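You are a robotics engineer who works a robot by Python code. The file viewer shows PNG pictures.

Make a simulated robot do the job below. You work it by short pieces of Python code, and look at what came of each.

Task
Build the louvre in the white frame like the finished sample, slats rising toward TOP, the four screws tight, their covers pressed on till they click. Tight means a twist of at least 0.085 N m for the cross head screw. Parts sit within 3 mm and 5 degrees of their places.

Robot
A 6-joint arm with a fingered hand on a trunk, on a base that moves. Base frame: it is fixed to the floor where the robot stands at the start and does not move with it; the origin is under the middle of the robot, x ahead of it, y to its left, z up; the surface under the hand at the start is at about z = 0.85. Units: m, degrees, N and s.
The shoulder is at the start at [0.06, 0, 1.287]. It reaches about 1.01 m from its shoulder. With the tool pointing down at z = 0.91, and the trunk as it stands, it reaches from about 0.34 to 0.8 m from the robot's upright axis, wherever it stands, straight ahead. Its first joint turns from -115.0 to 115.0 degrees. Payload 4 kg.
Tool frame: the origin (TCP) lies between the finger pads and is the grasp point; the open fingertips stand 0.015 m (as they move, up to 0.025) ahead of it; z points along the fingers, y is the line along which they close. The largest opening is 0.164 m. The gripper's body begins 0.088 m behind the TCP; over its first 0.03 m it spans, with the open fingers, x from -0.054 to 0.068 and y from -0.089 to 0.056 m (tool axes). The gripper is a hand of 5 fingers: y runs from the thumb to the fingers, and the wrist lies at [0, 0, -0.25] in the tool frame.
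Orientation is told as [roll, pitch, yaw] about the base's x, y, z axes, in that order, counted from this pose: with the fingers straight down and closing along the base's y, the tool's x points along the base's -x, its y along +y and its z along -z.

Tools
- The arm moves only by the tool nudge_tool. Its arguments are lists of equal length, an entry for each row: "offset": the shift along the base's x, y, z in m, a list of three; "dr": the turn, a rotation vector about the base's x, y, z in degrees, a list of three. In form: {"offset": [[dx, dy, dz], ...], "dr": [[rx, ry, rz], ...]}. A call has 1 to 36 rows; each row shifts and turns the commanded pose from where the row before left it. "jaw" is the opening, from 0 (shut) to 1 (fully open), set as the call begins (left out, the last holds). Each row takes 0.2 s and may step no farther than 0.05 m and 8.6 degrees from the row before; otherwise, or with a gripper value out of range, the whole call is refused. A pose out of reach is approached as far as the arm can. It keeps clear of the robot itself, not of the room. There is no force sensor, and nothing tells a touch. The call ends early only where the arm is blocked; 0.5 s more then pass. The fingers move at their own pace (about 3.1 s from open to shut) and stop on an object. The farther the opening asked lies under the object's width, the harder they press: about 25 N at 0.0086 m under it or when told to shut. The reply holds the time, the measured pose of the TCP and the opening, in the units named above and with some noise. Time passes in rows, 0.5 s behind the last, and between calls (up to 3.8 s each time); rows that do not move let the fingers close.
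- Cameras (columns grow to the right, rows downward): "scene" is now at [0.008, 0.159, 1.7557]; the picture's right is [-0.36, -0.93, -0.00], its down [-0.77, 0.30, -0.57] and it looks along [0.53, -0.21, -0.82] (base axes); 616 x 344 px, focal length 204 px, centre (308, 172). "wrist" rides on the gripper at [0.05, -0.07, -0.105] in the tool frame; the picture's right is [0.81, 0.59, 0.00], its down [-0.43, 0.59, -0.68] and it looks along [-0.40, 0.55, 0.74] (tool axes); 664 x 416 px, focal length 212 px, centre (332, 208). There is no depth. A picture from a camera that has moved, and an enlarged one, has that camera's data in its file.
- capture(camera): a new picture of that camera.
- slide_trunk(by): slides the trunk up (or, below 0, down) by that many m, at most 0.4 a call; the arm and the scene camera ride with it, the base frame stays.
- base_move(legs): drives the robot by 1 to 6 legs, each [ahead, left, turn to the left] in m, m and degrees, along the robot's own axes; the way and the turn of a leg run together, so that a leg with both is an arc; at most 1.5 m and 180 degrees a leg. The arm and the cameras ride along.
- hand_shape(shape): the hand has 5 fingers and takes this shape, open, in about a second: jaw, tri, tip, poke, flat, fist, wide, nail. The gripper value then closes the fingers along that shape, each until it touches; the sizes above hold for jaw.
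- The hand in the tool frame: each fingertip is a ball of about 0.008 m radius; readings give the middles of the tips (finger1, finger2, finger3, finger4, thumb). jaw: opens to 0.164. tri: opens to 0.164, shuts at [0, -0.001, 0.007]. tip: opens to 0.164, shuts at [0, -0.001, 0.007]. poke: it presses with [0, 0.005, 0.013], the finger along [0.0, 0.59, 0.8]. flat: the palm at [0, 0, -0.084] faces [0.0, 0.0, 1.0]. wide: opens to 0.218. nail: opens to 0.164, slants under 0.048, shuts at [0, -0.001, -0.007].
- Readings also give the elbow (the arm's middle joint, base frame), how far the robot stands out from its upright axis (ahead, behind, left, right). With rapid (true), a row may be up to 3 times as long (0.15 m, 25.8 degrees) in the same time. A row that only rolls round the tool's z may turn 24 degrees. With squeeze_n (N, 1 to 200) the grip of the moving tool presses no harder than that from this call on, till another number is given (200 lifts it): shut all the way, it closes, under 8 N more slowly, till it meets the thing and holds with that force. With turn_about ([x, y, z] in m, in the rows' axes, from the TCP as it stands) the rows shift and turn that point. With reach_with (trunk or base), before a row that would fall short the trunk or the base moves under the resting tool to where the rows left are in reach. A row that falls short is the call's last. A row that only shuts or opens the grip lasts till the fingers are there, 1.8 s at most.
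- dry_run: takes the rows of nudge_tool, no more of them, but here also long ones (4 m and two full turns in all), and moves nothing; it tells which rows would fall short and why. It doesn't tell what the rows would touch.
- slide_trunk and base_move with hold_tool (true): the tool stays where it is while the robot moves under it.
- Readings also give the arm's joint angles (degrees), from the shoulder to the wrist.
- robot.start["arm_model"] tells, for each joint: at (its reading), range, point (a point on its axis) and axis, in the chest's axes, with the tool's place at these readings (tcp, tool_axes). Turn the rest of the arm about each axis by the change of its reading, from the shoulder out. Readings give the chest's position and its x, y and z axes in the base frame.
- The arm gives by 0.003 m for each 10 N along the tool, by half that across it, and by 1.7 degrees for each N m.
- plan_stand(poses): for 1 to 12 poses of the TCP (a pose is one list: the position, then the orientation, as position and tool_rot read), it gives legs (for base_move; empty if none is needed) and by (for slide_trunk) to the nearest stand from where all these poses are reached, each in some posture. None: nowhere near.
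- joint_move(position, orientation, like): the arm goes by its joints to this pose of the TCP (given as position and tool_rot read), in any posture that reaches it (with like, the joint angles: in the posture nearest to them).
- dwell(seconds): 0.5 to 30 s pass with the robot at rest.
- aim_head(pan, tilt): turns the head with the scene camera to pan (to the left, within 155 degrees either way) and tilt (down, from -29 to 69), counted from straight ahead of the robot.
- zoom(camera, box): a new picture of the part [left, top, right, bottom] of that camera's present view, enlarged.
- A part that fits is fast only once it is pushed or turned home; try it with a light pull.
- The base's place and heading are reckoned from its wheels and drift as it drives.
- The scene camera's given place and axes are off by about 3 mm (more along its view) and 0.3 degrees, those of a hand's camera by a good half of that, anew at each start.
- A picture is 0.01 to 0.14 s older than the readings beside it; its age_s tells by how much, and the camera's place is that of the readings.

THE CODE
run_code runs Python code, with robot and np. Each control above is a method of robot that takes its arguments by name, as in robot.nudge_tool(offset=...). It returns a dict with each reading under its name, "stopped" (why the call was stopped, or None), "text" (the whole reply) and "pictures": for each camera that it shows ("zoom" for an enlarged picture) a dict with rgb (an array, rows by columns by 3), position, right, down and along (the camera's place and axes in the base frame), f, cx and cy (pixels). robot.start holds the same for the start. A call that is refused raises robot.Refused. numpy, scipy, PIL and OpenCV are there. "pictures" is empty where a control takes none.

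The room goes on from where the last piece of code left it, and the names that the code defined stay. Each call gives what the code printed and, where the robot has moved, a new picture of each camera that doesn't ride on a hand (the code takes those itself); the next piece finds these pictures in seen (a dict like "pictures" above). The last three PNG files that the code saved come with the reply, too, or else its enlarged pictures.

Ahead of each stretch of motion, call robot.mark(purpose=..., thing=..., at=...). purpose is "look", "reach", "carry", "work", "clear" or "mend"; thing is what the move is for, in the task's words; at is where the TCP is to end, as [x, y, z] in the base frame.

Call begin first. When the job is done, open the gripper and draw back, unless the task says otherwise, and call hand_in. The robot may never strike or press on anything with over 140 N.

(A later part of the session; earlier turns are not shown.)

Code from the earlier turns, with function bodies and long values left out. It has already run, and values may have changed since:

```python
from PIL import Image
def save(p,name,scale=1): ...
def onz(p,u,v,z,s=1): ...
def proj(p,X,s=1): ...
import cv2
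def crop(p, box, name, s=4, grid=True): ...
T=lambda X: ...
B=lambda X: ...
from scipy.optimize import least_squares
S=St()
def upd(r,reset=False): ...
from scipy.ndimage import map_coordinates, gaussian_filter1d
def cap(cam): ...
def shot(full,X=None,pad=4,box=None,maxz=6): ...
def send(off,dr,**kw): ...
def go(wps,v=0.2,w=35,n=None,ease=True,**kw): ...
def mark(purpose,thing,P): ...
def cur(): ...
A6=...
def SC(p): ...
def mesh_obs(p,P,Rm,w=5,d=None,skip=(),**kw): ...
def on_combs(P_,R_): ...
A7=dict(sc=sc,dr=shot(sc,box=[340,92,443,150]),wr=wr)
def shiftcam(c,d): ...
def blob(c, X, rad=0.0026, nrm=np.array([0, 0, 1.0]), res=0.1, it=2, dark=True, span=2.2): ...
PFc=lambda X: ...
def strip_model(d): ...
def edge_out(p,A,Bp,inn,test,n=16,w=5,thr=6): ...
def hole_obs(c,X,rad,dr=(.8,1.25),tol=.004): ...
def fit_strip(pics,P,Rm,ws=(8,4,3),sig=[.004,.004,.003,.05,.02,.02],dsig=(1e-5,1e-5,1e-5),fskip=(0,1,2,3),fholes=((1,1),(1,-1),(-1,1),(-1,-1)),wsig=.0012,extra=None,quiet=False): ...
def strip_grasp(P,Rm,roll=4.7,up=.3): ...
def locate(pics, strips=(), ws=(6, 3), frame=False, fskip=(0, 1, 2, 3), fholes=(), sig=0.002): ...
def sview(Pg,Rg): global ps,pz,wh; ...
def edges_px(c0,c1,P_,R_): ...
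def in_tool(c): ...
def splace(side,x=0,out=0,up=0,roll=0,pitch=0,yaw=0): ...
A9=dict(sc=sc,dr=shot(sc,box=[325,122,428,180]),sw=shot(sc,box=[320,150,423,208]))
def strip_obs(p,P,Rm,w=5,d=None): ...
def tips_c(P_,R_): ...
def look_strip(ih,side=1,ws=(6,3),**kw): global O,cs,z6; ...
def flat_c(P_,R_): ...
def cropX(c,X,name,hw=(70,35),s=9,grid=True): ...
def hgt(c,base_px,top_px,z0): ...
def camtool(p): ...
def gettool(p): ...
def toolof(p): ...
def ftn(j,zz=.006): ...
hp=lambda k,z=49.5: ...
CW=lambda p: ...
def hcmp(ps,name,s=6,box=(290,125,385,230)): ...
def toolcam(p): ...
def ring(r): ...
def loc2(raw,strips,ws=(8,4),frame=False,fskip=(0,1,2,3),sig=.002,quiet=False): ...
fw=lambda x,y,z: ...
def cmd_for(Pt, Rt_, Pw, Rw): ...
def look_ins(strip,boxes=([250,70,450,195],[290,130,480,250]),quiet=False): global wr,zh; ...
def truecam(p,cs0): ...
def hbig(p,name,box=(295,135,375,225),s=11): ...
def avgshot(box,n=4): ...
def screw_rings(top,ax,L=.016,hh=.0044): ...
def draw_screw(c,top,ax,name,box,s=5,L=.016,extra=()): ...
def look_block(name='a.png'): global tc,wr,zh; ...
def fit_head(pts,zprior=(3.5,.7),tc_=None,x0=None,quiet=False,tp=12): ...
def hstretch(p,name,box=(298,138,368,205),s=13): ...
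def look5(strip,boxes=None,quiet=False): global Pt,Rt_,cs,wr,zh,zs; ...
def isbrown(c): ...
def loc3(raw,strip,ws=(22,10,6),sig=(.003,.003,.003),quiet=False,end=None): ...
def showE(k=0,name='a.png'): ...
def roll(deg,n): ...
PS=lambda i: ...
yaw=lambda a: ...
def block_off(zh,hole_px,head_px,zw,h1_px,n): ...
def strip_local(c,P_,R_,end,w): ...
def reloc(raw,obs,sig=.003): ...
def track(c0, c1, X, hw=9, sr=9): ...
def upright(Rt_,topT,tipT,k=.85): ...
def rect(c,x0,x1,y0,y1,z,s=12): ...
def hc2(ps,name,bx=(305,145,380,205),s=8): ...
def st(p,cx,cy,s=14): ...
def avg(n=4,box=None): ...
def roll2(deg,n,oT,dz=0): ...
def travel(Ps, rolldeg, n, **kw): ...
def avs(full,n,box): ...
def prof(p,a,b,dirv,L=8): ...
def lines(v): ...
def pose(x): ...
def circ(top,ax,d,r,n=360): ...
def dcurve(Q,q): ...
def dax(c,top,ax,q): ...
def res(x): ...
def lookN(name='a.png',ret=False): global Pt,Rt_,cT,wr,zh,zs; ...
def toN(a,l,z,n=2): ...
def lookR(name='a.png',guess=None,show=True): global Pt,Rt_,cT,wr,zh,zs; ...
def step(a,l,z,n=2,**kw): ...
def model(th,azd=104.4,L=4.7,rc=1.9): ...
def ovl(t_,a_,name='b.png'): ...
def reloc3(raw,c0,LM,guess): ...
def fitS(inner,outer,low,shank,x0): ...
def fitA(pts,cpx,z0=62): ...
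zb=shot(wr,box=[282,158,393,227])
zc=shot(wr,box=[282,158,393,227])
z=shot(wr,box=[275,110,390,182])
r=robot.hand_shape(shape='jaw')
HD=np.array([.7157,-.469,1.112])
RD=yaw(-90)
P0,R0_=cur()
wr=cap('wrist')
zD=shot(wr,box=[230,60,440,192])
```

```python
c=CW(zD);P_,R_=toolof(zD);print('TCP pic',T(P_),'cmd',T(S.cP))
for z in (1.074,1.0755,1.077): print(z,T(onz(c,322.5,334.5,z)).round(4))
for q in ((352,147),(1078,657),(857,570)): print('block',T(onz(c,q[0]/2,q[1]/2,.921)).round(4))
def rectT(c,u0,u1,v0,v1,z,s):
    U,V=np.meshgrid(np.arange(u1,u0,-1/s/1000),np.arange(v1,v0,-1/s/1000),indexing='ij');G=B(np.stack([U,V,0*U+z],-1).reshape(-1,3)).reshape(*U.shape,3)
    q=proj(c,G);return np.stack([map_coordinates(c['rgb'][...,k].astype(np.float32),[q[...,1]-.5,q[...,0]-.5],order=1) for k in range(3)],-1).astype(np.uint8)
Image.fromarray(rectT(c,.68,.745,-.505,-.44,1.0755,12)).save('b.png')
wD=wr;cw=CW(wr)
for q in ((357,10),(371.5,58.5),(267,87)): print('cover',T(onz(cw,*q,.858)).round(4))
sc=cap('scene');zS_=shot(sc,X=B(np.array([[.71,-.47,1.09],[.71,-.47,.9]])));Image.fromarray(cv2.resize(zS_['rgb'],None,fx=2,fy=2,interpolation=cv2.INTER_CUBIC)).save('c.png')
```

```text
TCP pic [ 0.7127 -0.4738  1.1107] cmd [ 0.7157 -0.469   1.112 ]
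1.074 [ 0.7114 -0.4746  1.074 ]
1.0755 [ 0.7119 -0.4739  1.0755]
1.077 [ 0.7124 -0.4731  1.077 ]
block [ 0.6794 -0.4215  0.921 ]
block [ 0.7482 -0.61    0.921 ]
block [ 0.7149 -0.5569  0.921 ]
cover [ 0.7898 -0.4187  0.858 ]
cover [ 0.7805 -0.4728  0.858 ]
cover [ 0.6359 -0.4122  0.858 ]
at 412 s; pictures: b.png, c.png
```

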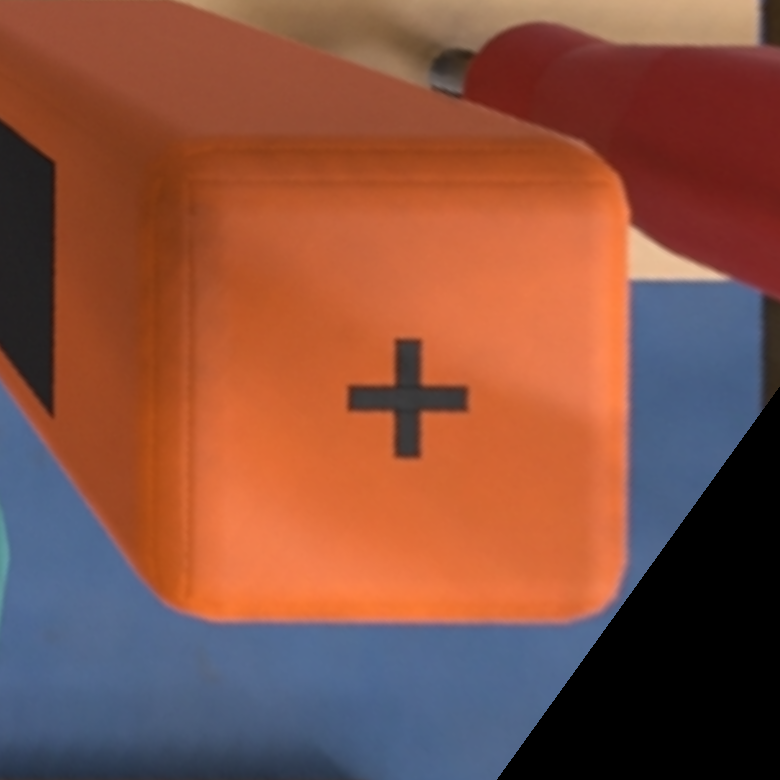

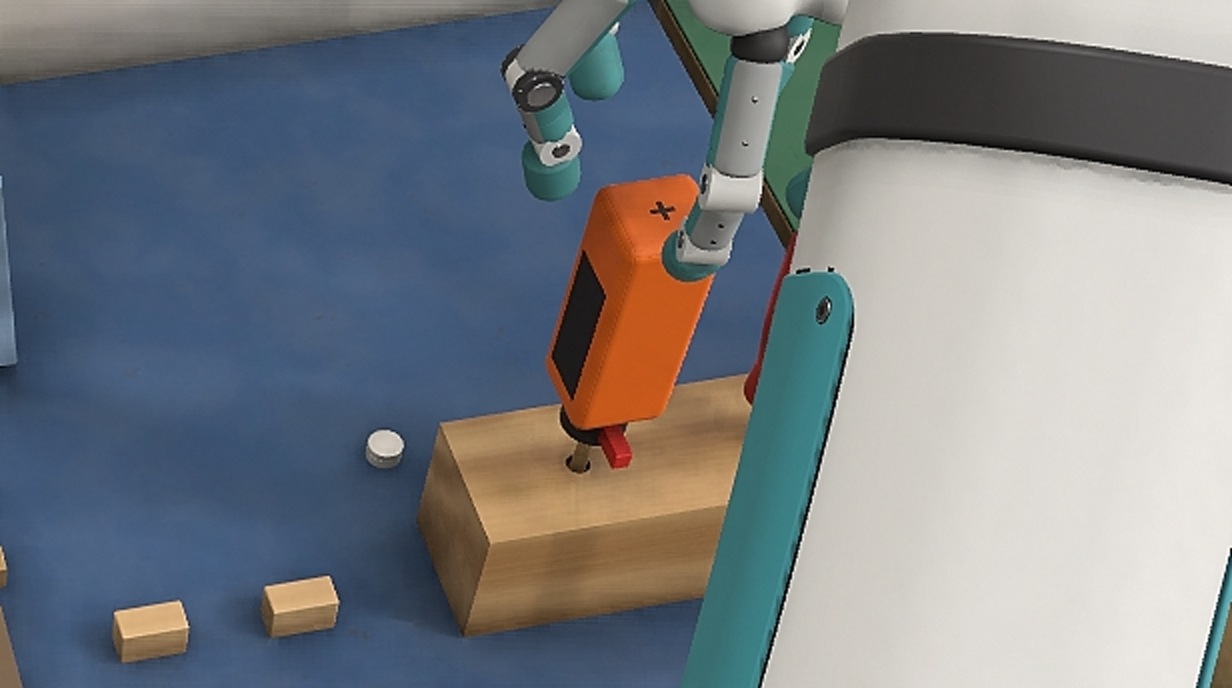

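```python
P0,R0_=cur()
GD=P0*[1,1,0]+[-.0008,0,.999]
go([(GD,R0_)],v=.13)
wr=cap('wrist');Image.fromarray(cv2.resize(wr['rgb'],None,fx=2,fy=2,interpolation=cv2.INTER_CUBIC)).save('w.png');print(T(toolof(wr)[0]))
sc=cap('scene');zS2=shot(sc,X=B(np.array([[.71,-.47,1.09],[.71,-.47,.9]])));Image.fromarray(cv2.resize(zS2['rgb'],None,fx=2,fy=2,interpolation=cv2.INTER_CUBIC)).save('c.png')
```

```text
t 413.4 stopped None | TCP(table) [ 0.7112 -0.4722  0.9969] cmd-meas mm [3.7 3.2 2.1] rot err [-0.4   0.1  -0.25] w 0.0812 q [36. 47.  0. 87.  1. 46. 63.] chest z 1.2879
[ 0.7102 -0.4729  0.9965]
at 413 s; pictures: scene, w.png, c.png
```

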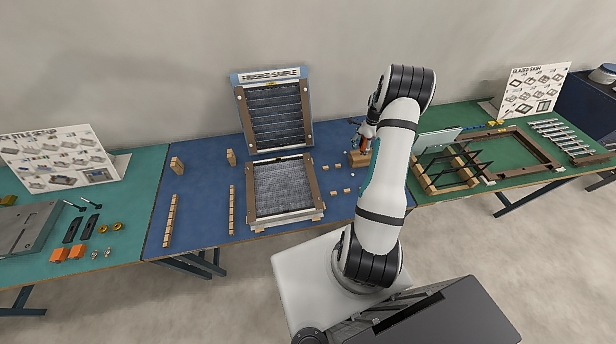

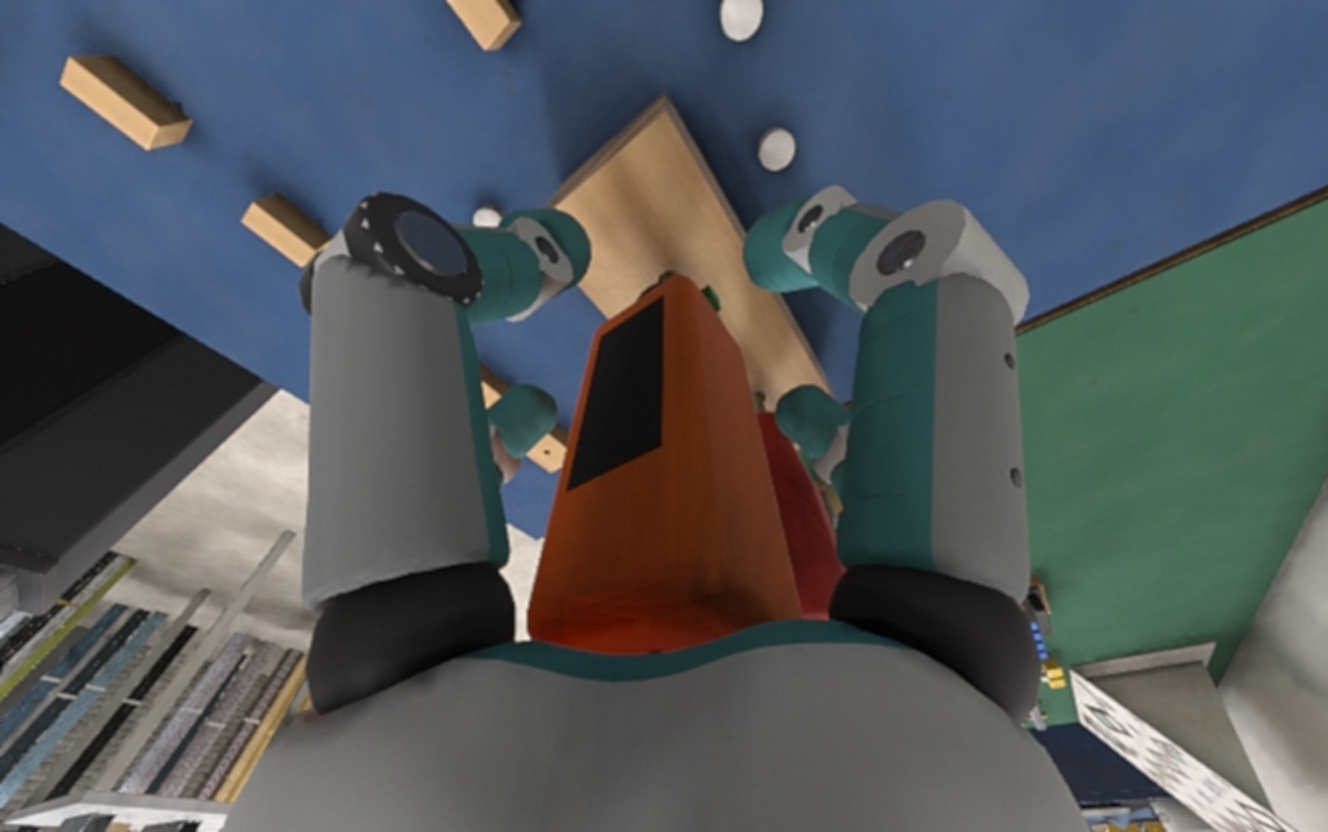

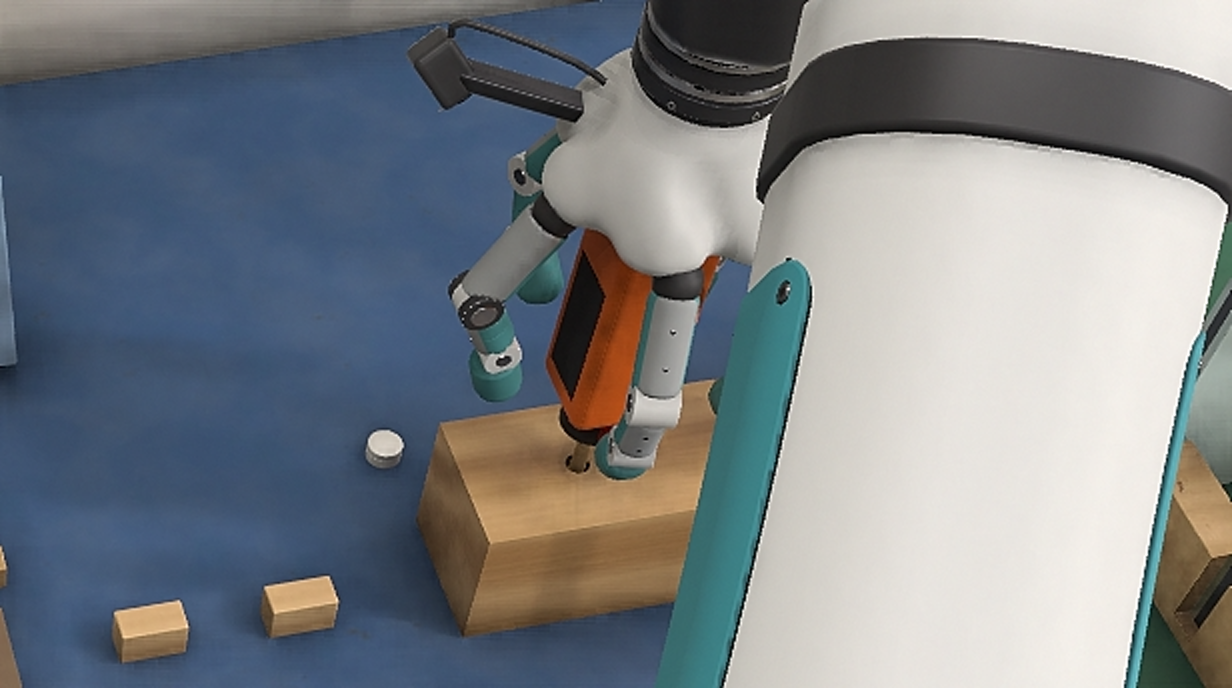

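```python
send(B(np.array([[.0013,-.0008,-.003],[0,0,0],[0,0,0],[0,0,0],[0,0,0],[0,0,0]])),np.zeros((6,3)),jaw=0,squeeze_n=25)
print(S.r['fingertips']);GDc=cur();GDm=(S.P.copy(),S.R.copy())
wr=cap('wrist');Image.fromarray(cv2.resize(wr['rgb'],None,fx=2,fy=2,interpolation=cv2.INTER_CUBIC)).save('w.png');print(T(toolof(wr)[0]))
wG=wr;zG=shot(wr,box=[279,100,390,169]);zG2=shot(wr,box=[230,0,490,163]);save(zG,'z.png')
sc=cap('scene');zS3=shot(sc,X=B(np.array([[.71,-.47,1.09],[.71,-.47,.9]])));Image.fromarray(cv2.resize(zS3['rgb'],None,fx=2,fy=2,interpolation=cv2.INTER_CUBIC)).save('c.png')
```

```text
t 415.1 stopped None | TCP(table) [ 0.7126 -0.473   0.9961] cmd-meas mm [ 3.6  3.2 -0.1] rot err [-0.4   0.1  -0.25] w 0.0408 q [36. 47.  0. 87.  1. 46. 63.] chest z 1.288
[[0.0283, -0.0095, 0.0068], [0.019, 0.0279, 0.0066], [-0.0201, 0.027, 0.0071], [-0.0266, -0.0079, 0.0066], [0.0004, -0.0284, 0.0068]]
[ 0.711  -0.4729  0.995 ]
at 415 s; pictures: scene, w.png, z.png, c.png
```

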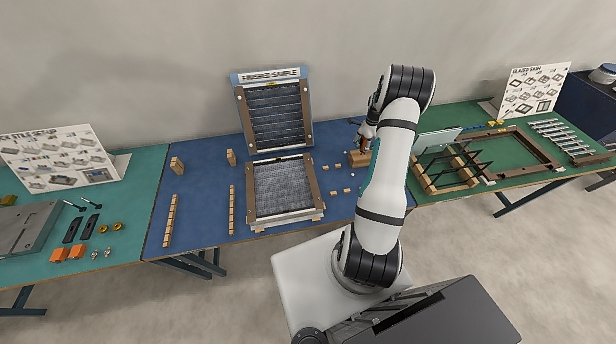

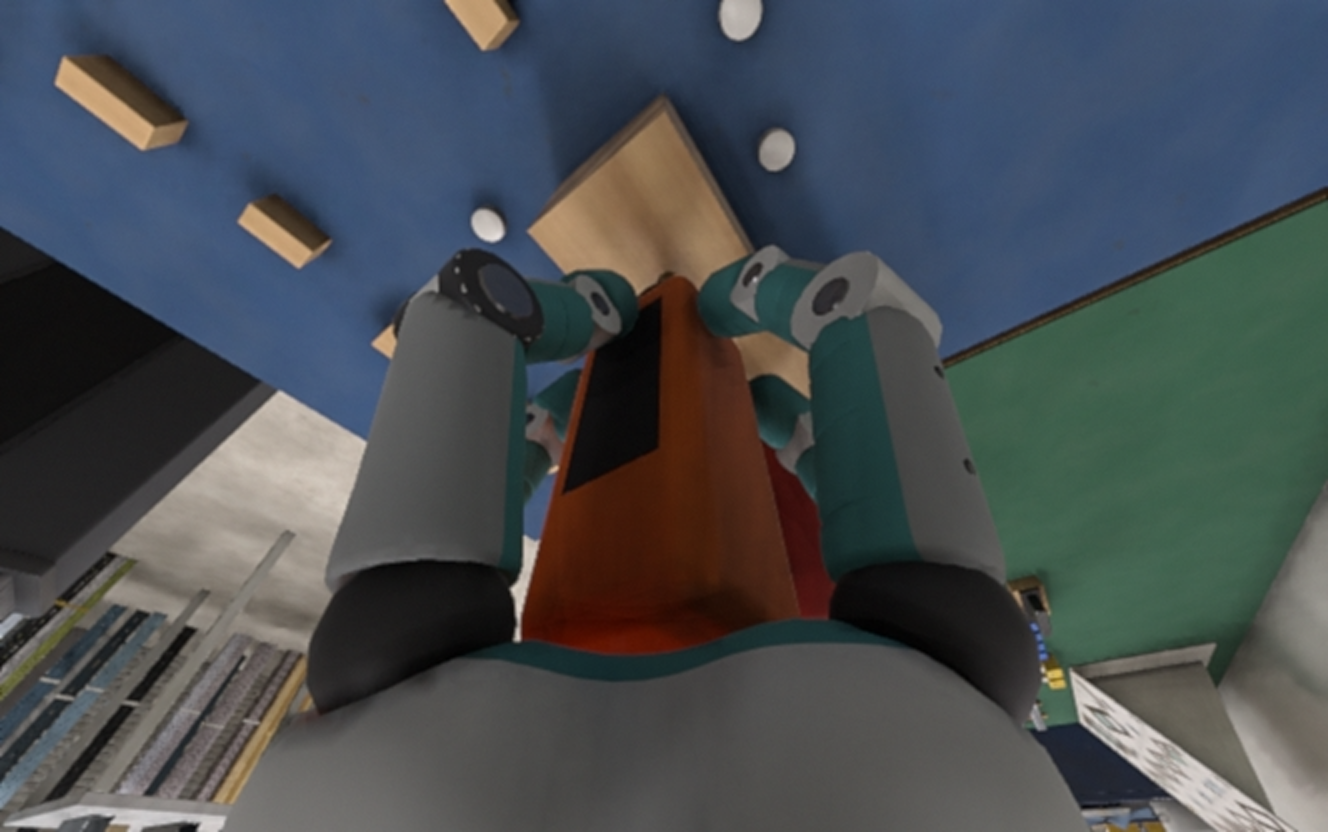

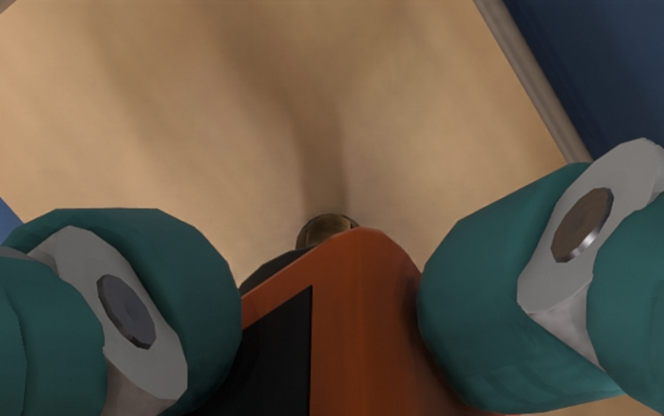

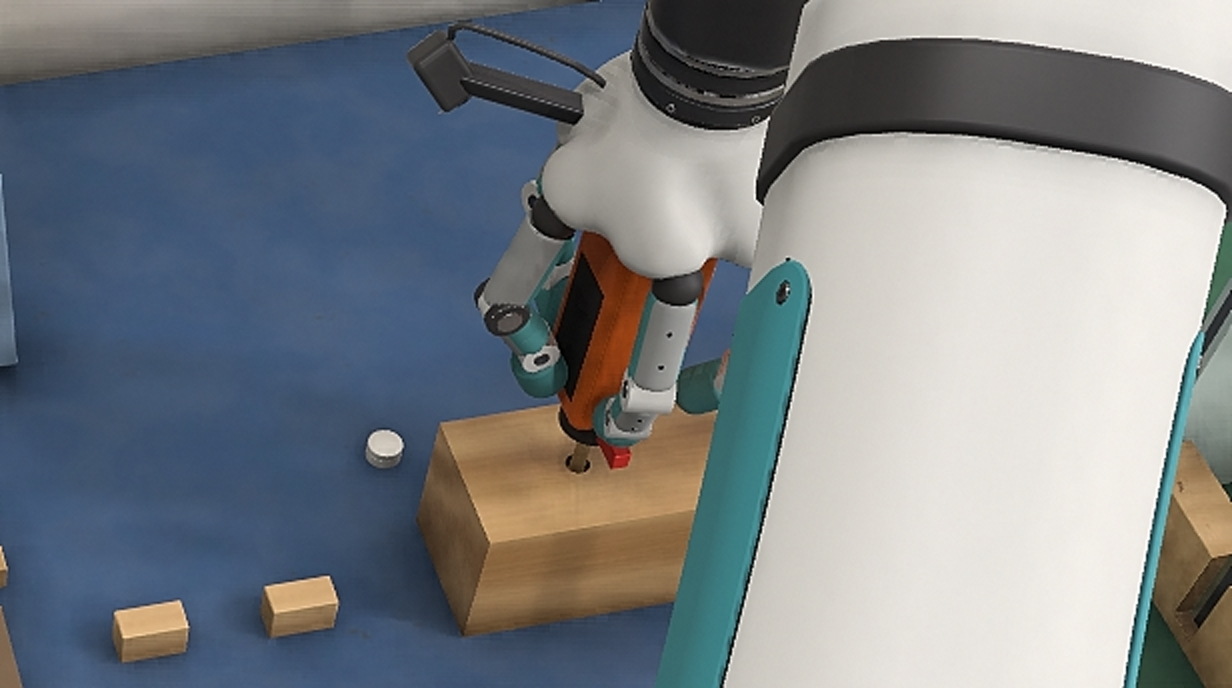

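```python
P0,R0_=cur()
mark('carry','power driver',T(hp('FR',62.4))+[0,0,.125])
go([(P0+[0,0,.085],R0_)],v=.1)
wr=cap('wrist');zB1=avs(wr,3,[279,90,390,159]);Image.fromarray(cv2.resize(zB1['rgb'],None,fx=2,fy=2,interpolation=cv2.INTER_CUBIC)).save('z.png')
sc=cap('scene');zS4=avs(sc,3,[315,110,418,168]);Image.fromarray(cv2.resize(zS4['rgb'],None,fx=2,fy=2,interpolation=cv2.INTER_CUBIC)).save('c.png');print(S.r['fingertips'])
```

```text
t 416.8 stopped None | TCP(table) [ 0.7113 -0.472   1.0768] cmd-meas mm [4.9 2.2 4.2] rot err [-0.4   0.1  -0.25] w 0.0403 q [36. 39.  0. 87.  0. 54. 63.] chest z 1.2879
[[0.0275, -0.0082, 0.0056], [0.017, 0.0255, 0.0064], [-0.016, 0.0253, 0.0059], [-0.0247, -0.0072, 0.0065], [0.0005, -0.0273, 0.0071]]
at 417 s; pictures: scene, z.png, c.png
```

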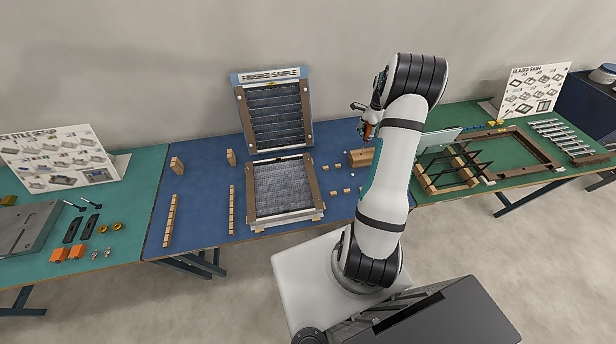

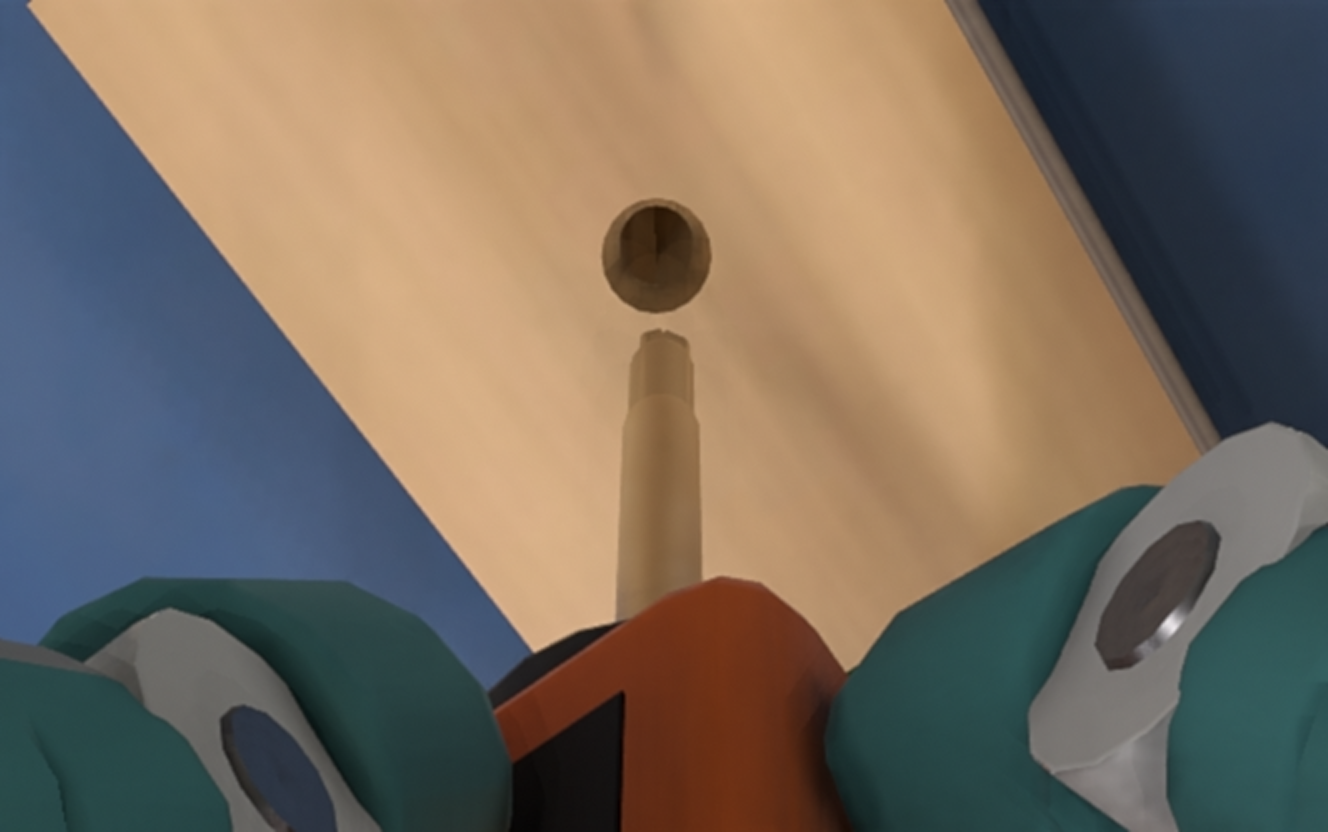

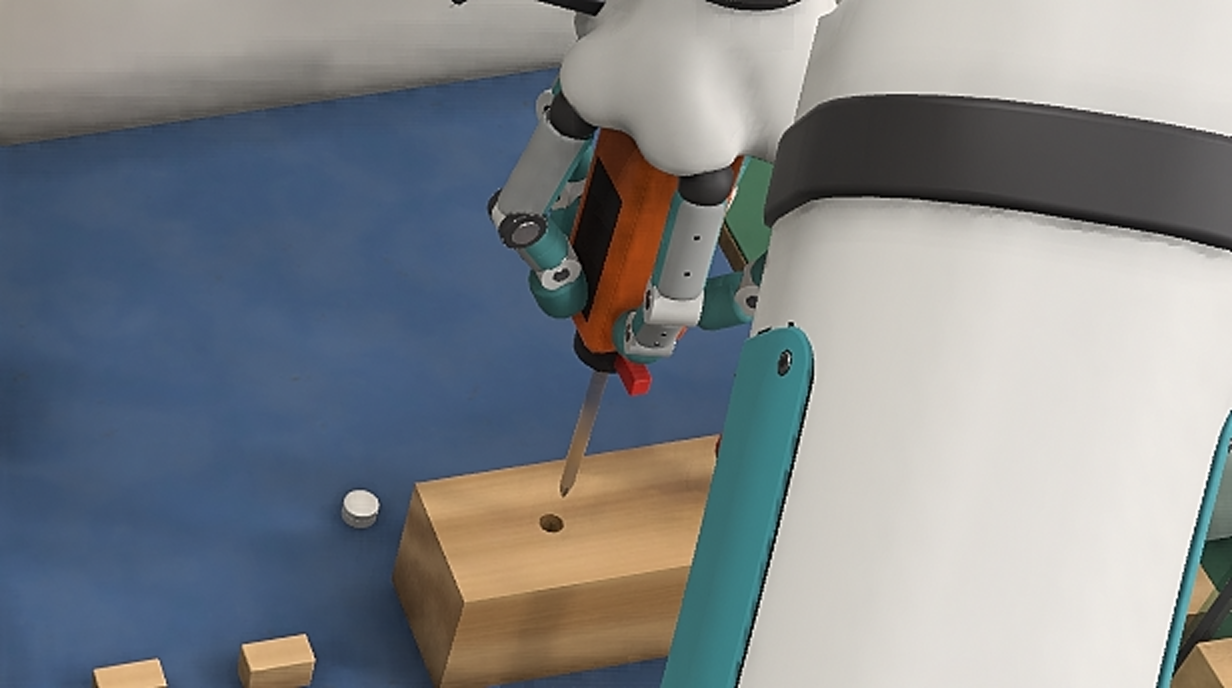

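```python
crop(zS4,(265,175,315,275),'a.png',10);crop(zB1,(300,150,360,320),'b.png',6)
cw=CW(zB1);cs_=SC(zS4);P_,R_=toolof(zB1)
hw=onz(cw,328.2,127.7,.921);hs=onz(cs_,275.8,261.8,.921);print(T(hw),T(hs),T(P_))
def rayd(c,q): d=onz(c,*q,.9)-c['position'];return d/np.linalg.norm(d)
n=np.cross(rayd(cw,(329.7,300)),rayd(cw,(331,185)));o=cs_['position']+(hw-hs);d=rayd(cs_,(281.5,248.5))
X=o+d*((cw['position']-o)@n)/(d@n);print('tip',T(X),'tool',(R_.T@(X-P_)*1000).round(1),'px',proj(cw,X))
for z in (.935,.938,.941,.944): print(z,(R_.T@(o+d*(z-o[2])/d[2]-P_)*1000).round(1),proj(cw,o+d*(z-o[2])/d[2]).round(1))
```

```text
[ 0.7132 -0.4743  0.921 ] [ 0.7111 -0.47    0.921 ] [ 0.7114 -0.4743  1.0766]
tip [ 0.7129 -0.4755  0.9393] tool [  1.3   1.8 137.4] px [331.209  166.5136]
0.935 [  4.5   4.  141.6] [351.6 157.7]
0.938 [  2.3   2.5 138.6] [337.3 163.9]
0.941 [ -0.    0.9 135.6] [322.7 170.2]
0.944 [ -2.3  -0.6 132.6] [307.9 176.6]
at 417 s; pictures: a.png, b.png
```

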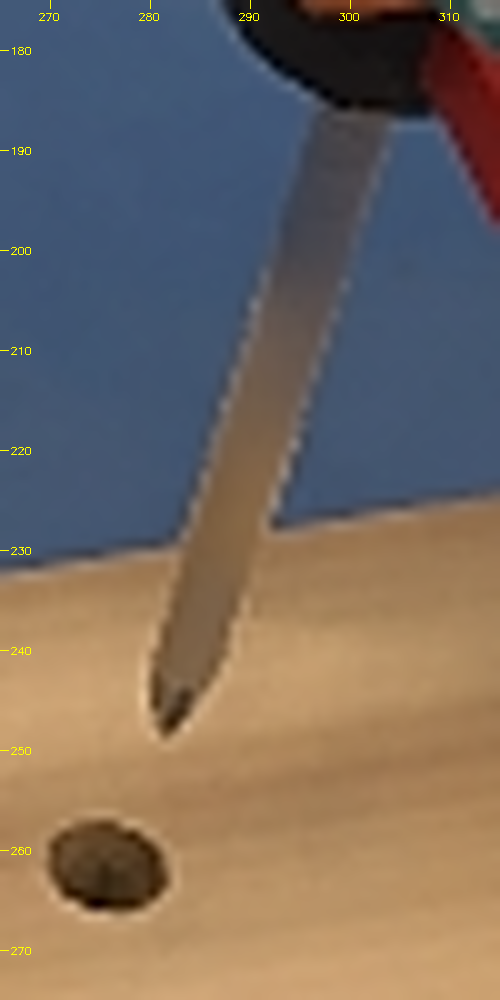

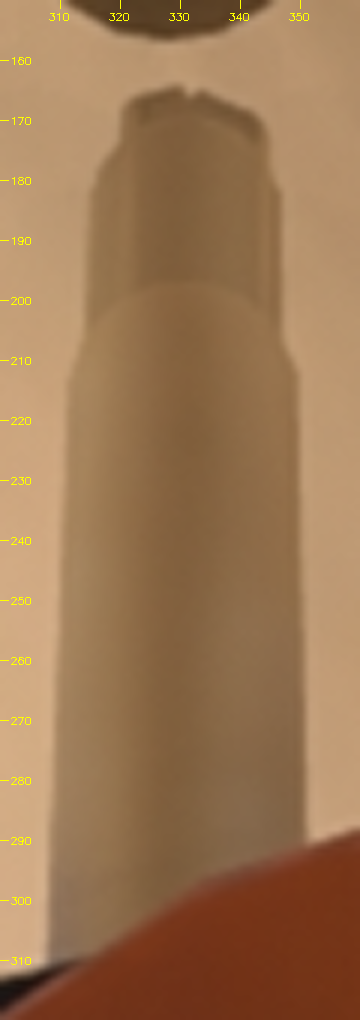

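```python
tipD=np.array([.0012,.0019,.137])
SCW={'FR':(120.2,-158.1),'FL':(120.1,157.9),'NL':(-119.4,158.1),'NR':(-118.4,-158.3)}
def overS(k,z,err): return T(fw(*SCW[k],z)-S.cR@tipD)-np.array(err)/1000
P0,R0_=cur();Hc=overS('FR',70.5,(-4.5,-2.3,-3.5))
go([(P0*.5+Hc*.5+[0,0,.018],R0_),(Hc+[0,-.004,.014],R0_),(Hc,R0_)],v=.22)
BB=[279,90,390,159]
def lookD(k,ztop=62.0,name='a.png',scene=True):
    global wr,zb,cw,Pp,Rp,zsc
    wr=cap('wrist');zb=avs(wr,2,BB);cw=CW(zb);Pp,Rp=toolof(zb)
    print('pic TCP',PFc(Pp),'tip',PFc(Pp+Rp@tipD),'meas tip',PFc(S.P+S.R@tipD),'cmd tip',PFc(S.cP+S.cR@tipD))
    crop(zb,(280,110,385,215),'t.png',9);a=np.array(Image.open('t.png'));Image.fromarray(np.clip((a/255.)**.7*300,0,255).astype(np.uint8)).save(name)
    if scene:
        sc=cap('scene');zsc=avs(sc,2,list(np.r_[proj(sc,fw(*SCW[k],70))-[51.5,29],proj(sc,fw(*SCW[k],70))+[51.5,29]]));crop(zsc,(258,122,358,222),'s.png',8)
lookD('FR')
```

```text
t 420.2 stopped None | TCP(table) [ 0.7481 -0.191   1.0601] cmd-meas mm [3.6 1.9 1.1] rot err [-0.2   0.2  -0.15] w 0.0404 q [ 8. 38.  0. 93.  0. 49. 91.] chest z 1.2868
pic TCP [ 120.49 -157.16  209.48] tip [ 122.08 -158.36   72.47] meas tip [ 121.57 -157.16   72.86] cmd tip [ 124.69 -155.78   74.  ]
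at 420 s; pictures: scene, t.png, a.png, s.png
```

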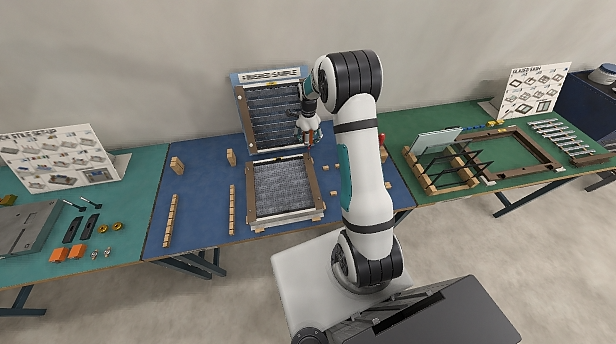

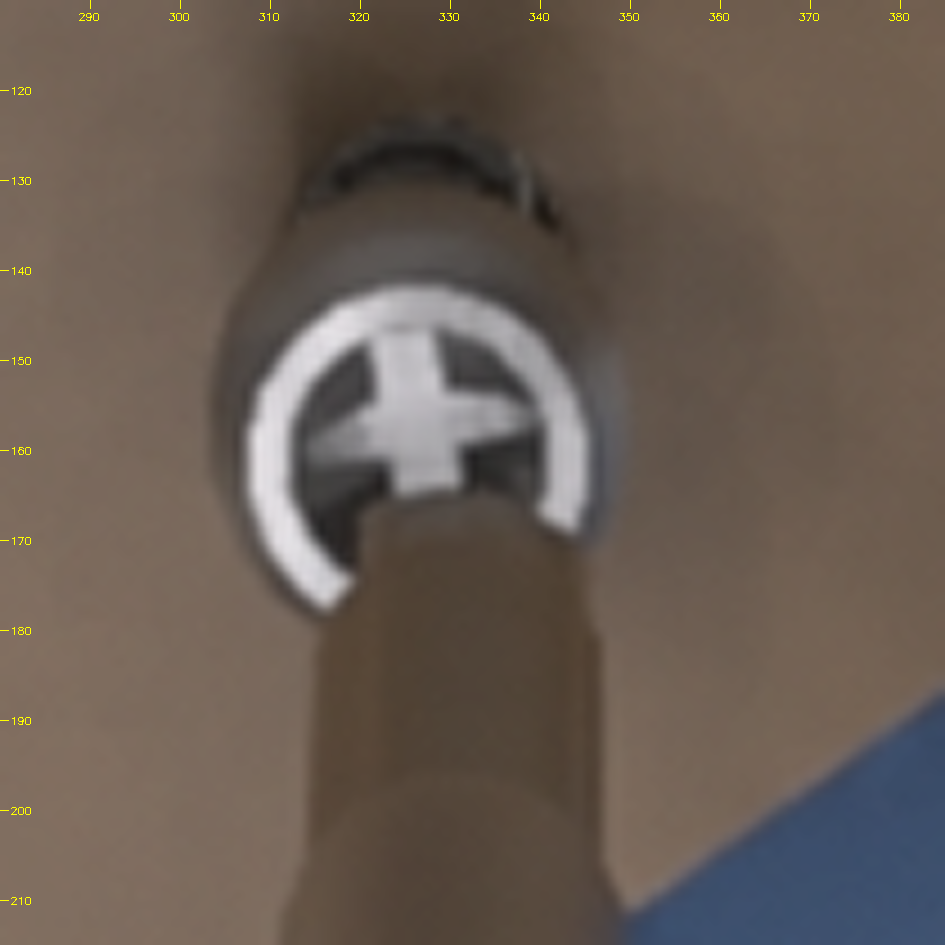

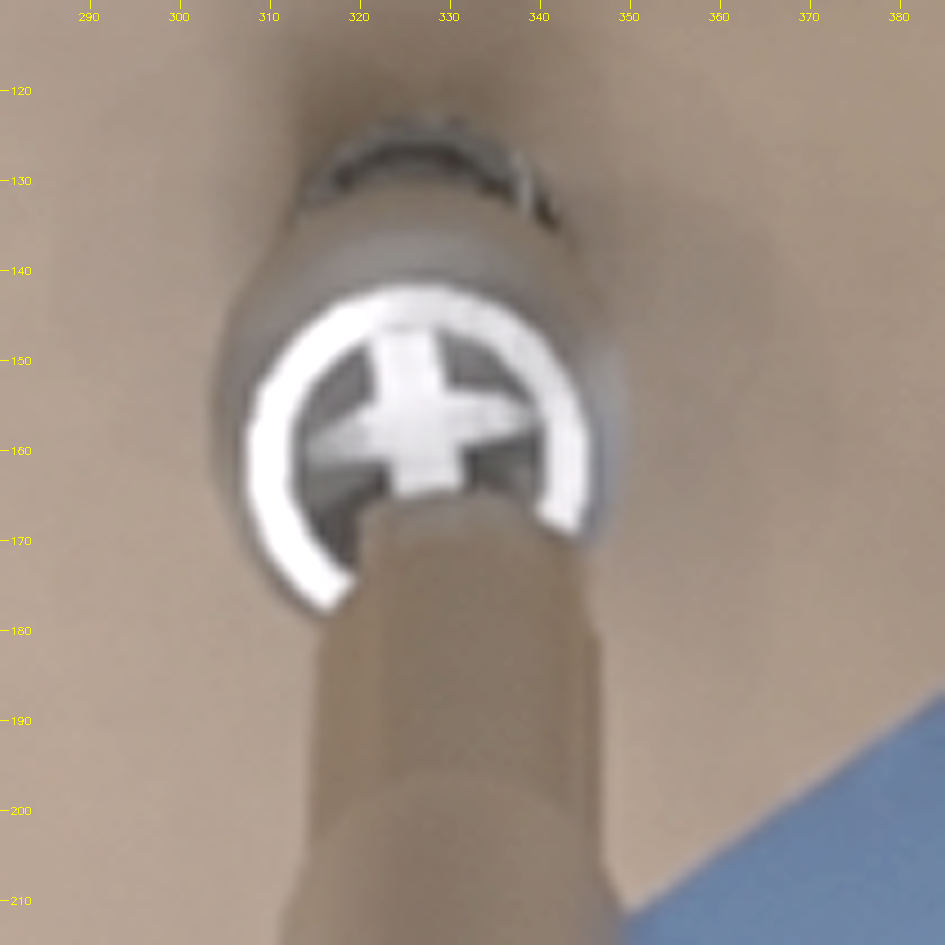

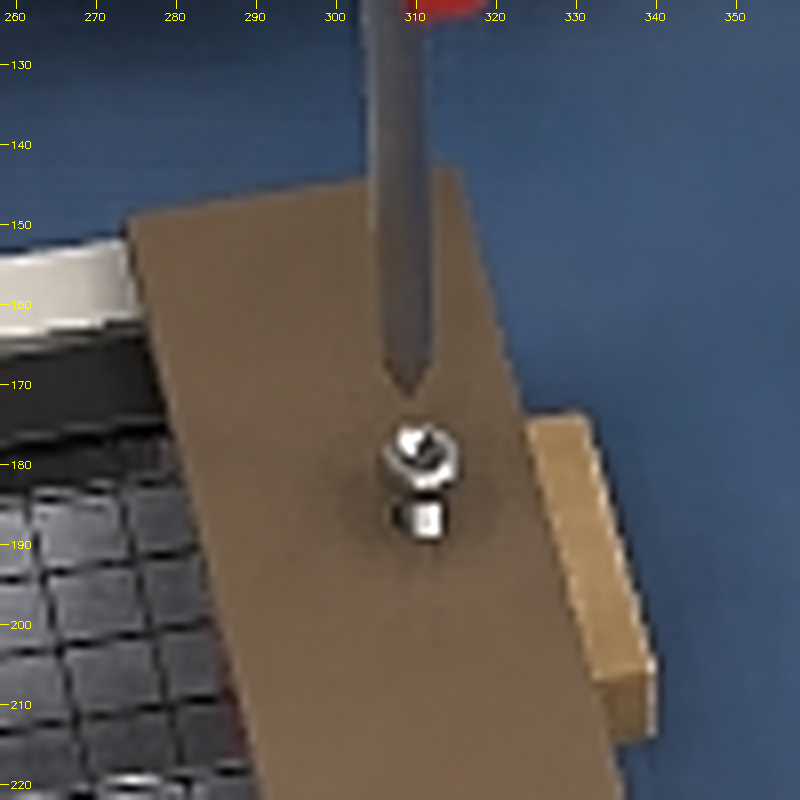

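```python
def offs(k,wh,st,sh_,ztop=62.0,wt=(331.2,167.3)):
    X=fw(*SCW[k],ztop);cs_=SC(zsc);Xw=onz(cw,*wh,X[2])
    def res(d):
        d=S.FRm@d/1000
        return np.r_[(proj(cw,Xw+d)-np.array(wt))/[.6,1.5],(proj(cs_,X+d)-proj(cs_,X)-(np.array(st)-sh_))/[.3,.5] if st is not None else [0,0],(PFc(Pp+Rp@tipD)[2]-ztop-d[2]*1000)/1.5]
    o=least_squares(res,[0,0,8.],diff_step=None,x_scale=1);print('tip-head',o.x.round(2),'res',o.fun.round(1),'head(pic)',PFc(Xw));return o.x
dd=offs('FR',(326.5,160.7),(309.3,172),(310.5,178.4))
```

```text
tip-head [1.53 0.74 7.91] res [-0.2  0.   0.1 -0.8  1.7] head(pic) [ 120.13 -159.78   62.  ]
at 420 s; pictures: none, as the robot has not moved
```

```python
def mv(d,n=2,**kw):
    d=S.FRm@np.array(d,float)/1000;w=np.ones(n)/n
    if n>1: wl=np.r_[np.ones(n-1)/(n-1),0]
    else: wl=w
    return send(np.c_[wl*d[0],wl*d[1],w*d[2]],np.zeros((n,3)),**kw)
mark('work','screw',T(fw(*SCW['FR'],52)-S.cR@tipD))
mv([-1.7,-.8,-7.4],n=3);lookD('FR')
```

```text
t 421.1 stopped None | TCP(table) [ 0.746  -0.1918  1.0527] cmd-meas mm [4.  1.9 1.1] rot err [-0.3   0.2  -0.25] w 0.0404 q [ 8. 38.  0. 93.  0. 48. 91.] chest z 1.2868
pic TCP [ 118.45 -157.51  202.82] tip [ 120.17 -158.88   65.82] meas tip [ 119.49 -157.79   65.46] cmd tip [ 122.99 -156.58   66.6 ]
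at 421 s; pictures: scene, t.png, a.png, s.png
```

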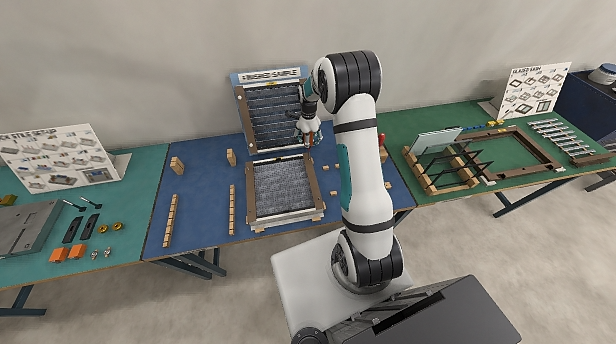

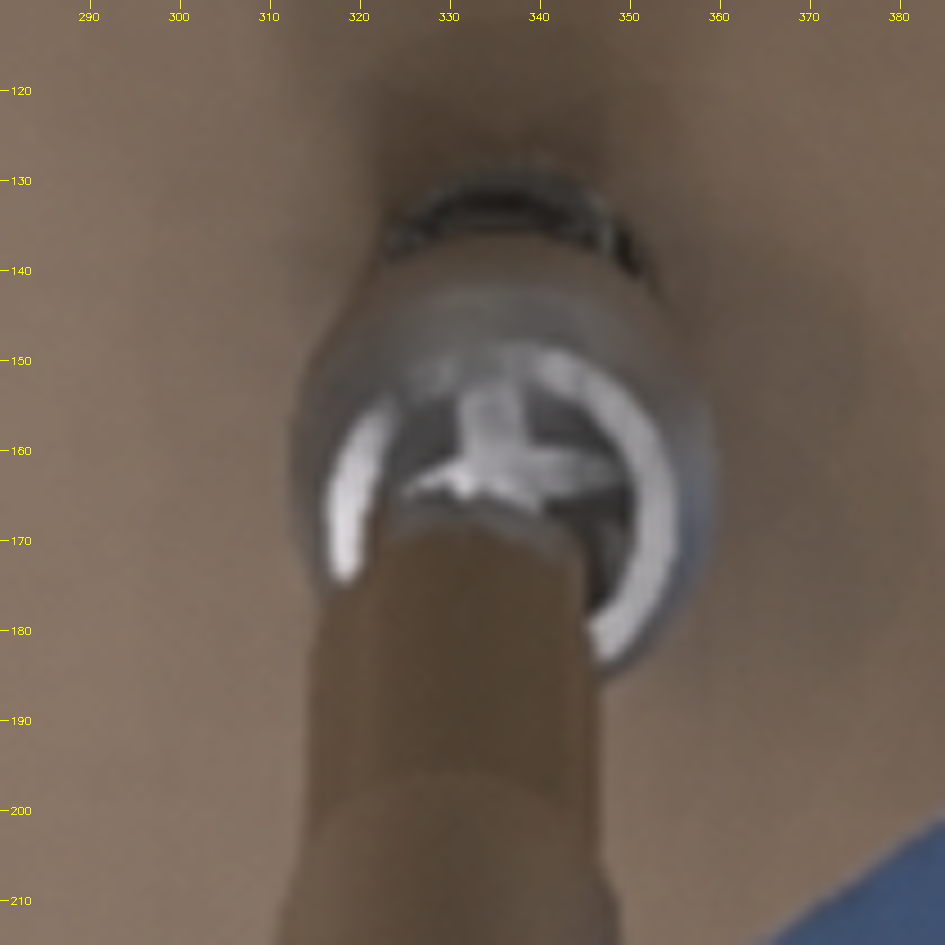

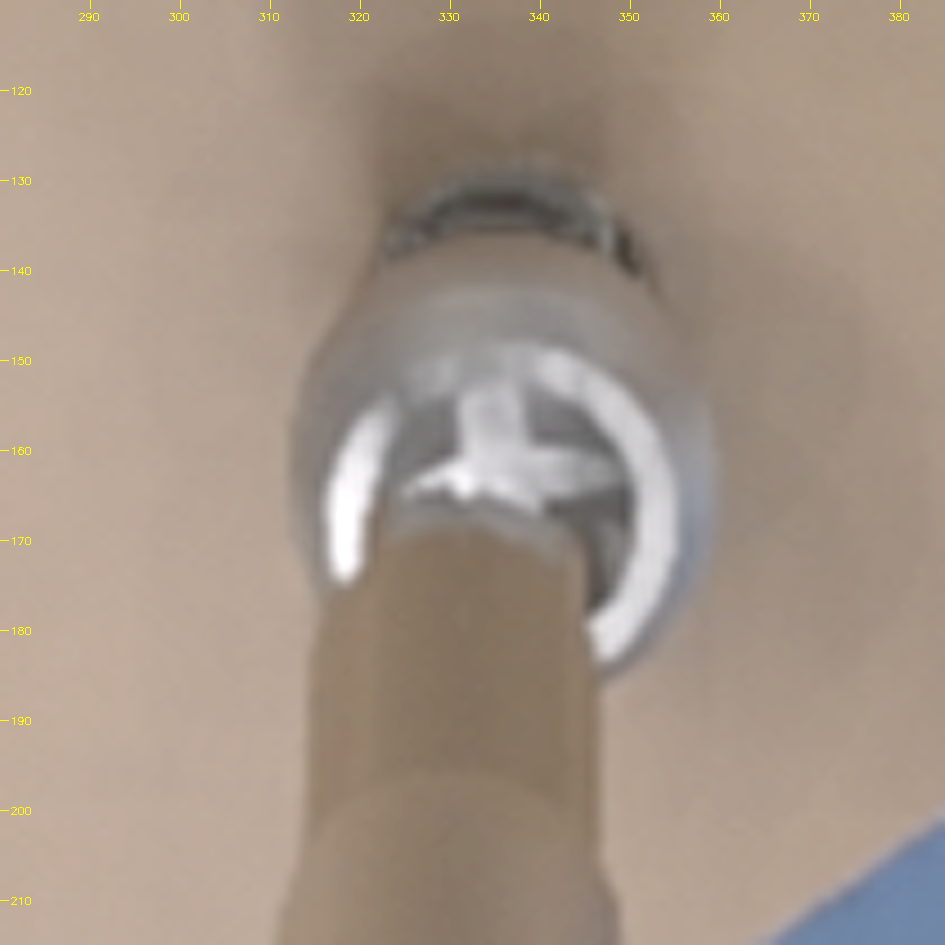

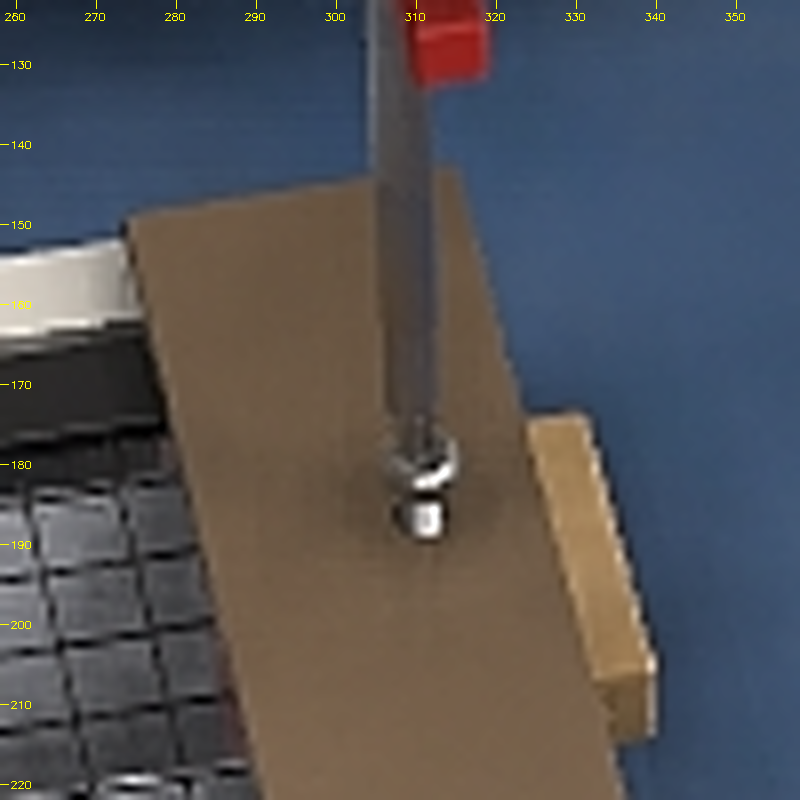

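```python
send(np.array([S.FRm@[.0008,-.0005,-.001],S.FRm@[0,0,-.0025],S.FRm@[0,0,-.002],S.FRm@[0,0,-.0015]]),np.zeros((4,3)))
lookD('FR');print(S.r['fingertips'])
```

```text
t 422.1 stopped None | TCP(table) [ 0.7469 -0.1933  1.0489] cmd-meas mm [ 3.9  2.9 -2.1] rot err [-0.3   0.4  -0.15] w 0.0407 q [ 8. 39.  0. 93.  0. 48. 91.] chest z 1.2865
pic TCP [ 118.66 -158.86  199.44] tip [ 120.41 -159.9    62.44] meas tip [ 120.82 -159.26   61.67] cmd tip [ 123.79 -157.08   59.6 ]
[[0.0265, -0.0095, 0.0053], [0.0172, 0.0243, 0.0056], [-0.0166, 0.0235, 0.006], [-0.025, -0.0079, 0.0055], [0.0005, -0.0273, 0.0071]]
at 422 s; pictures: scene, t.png, a.png, s.png
```

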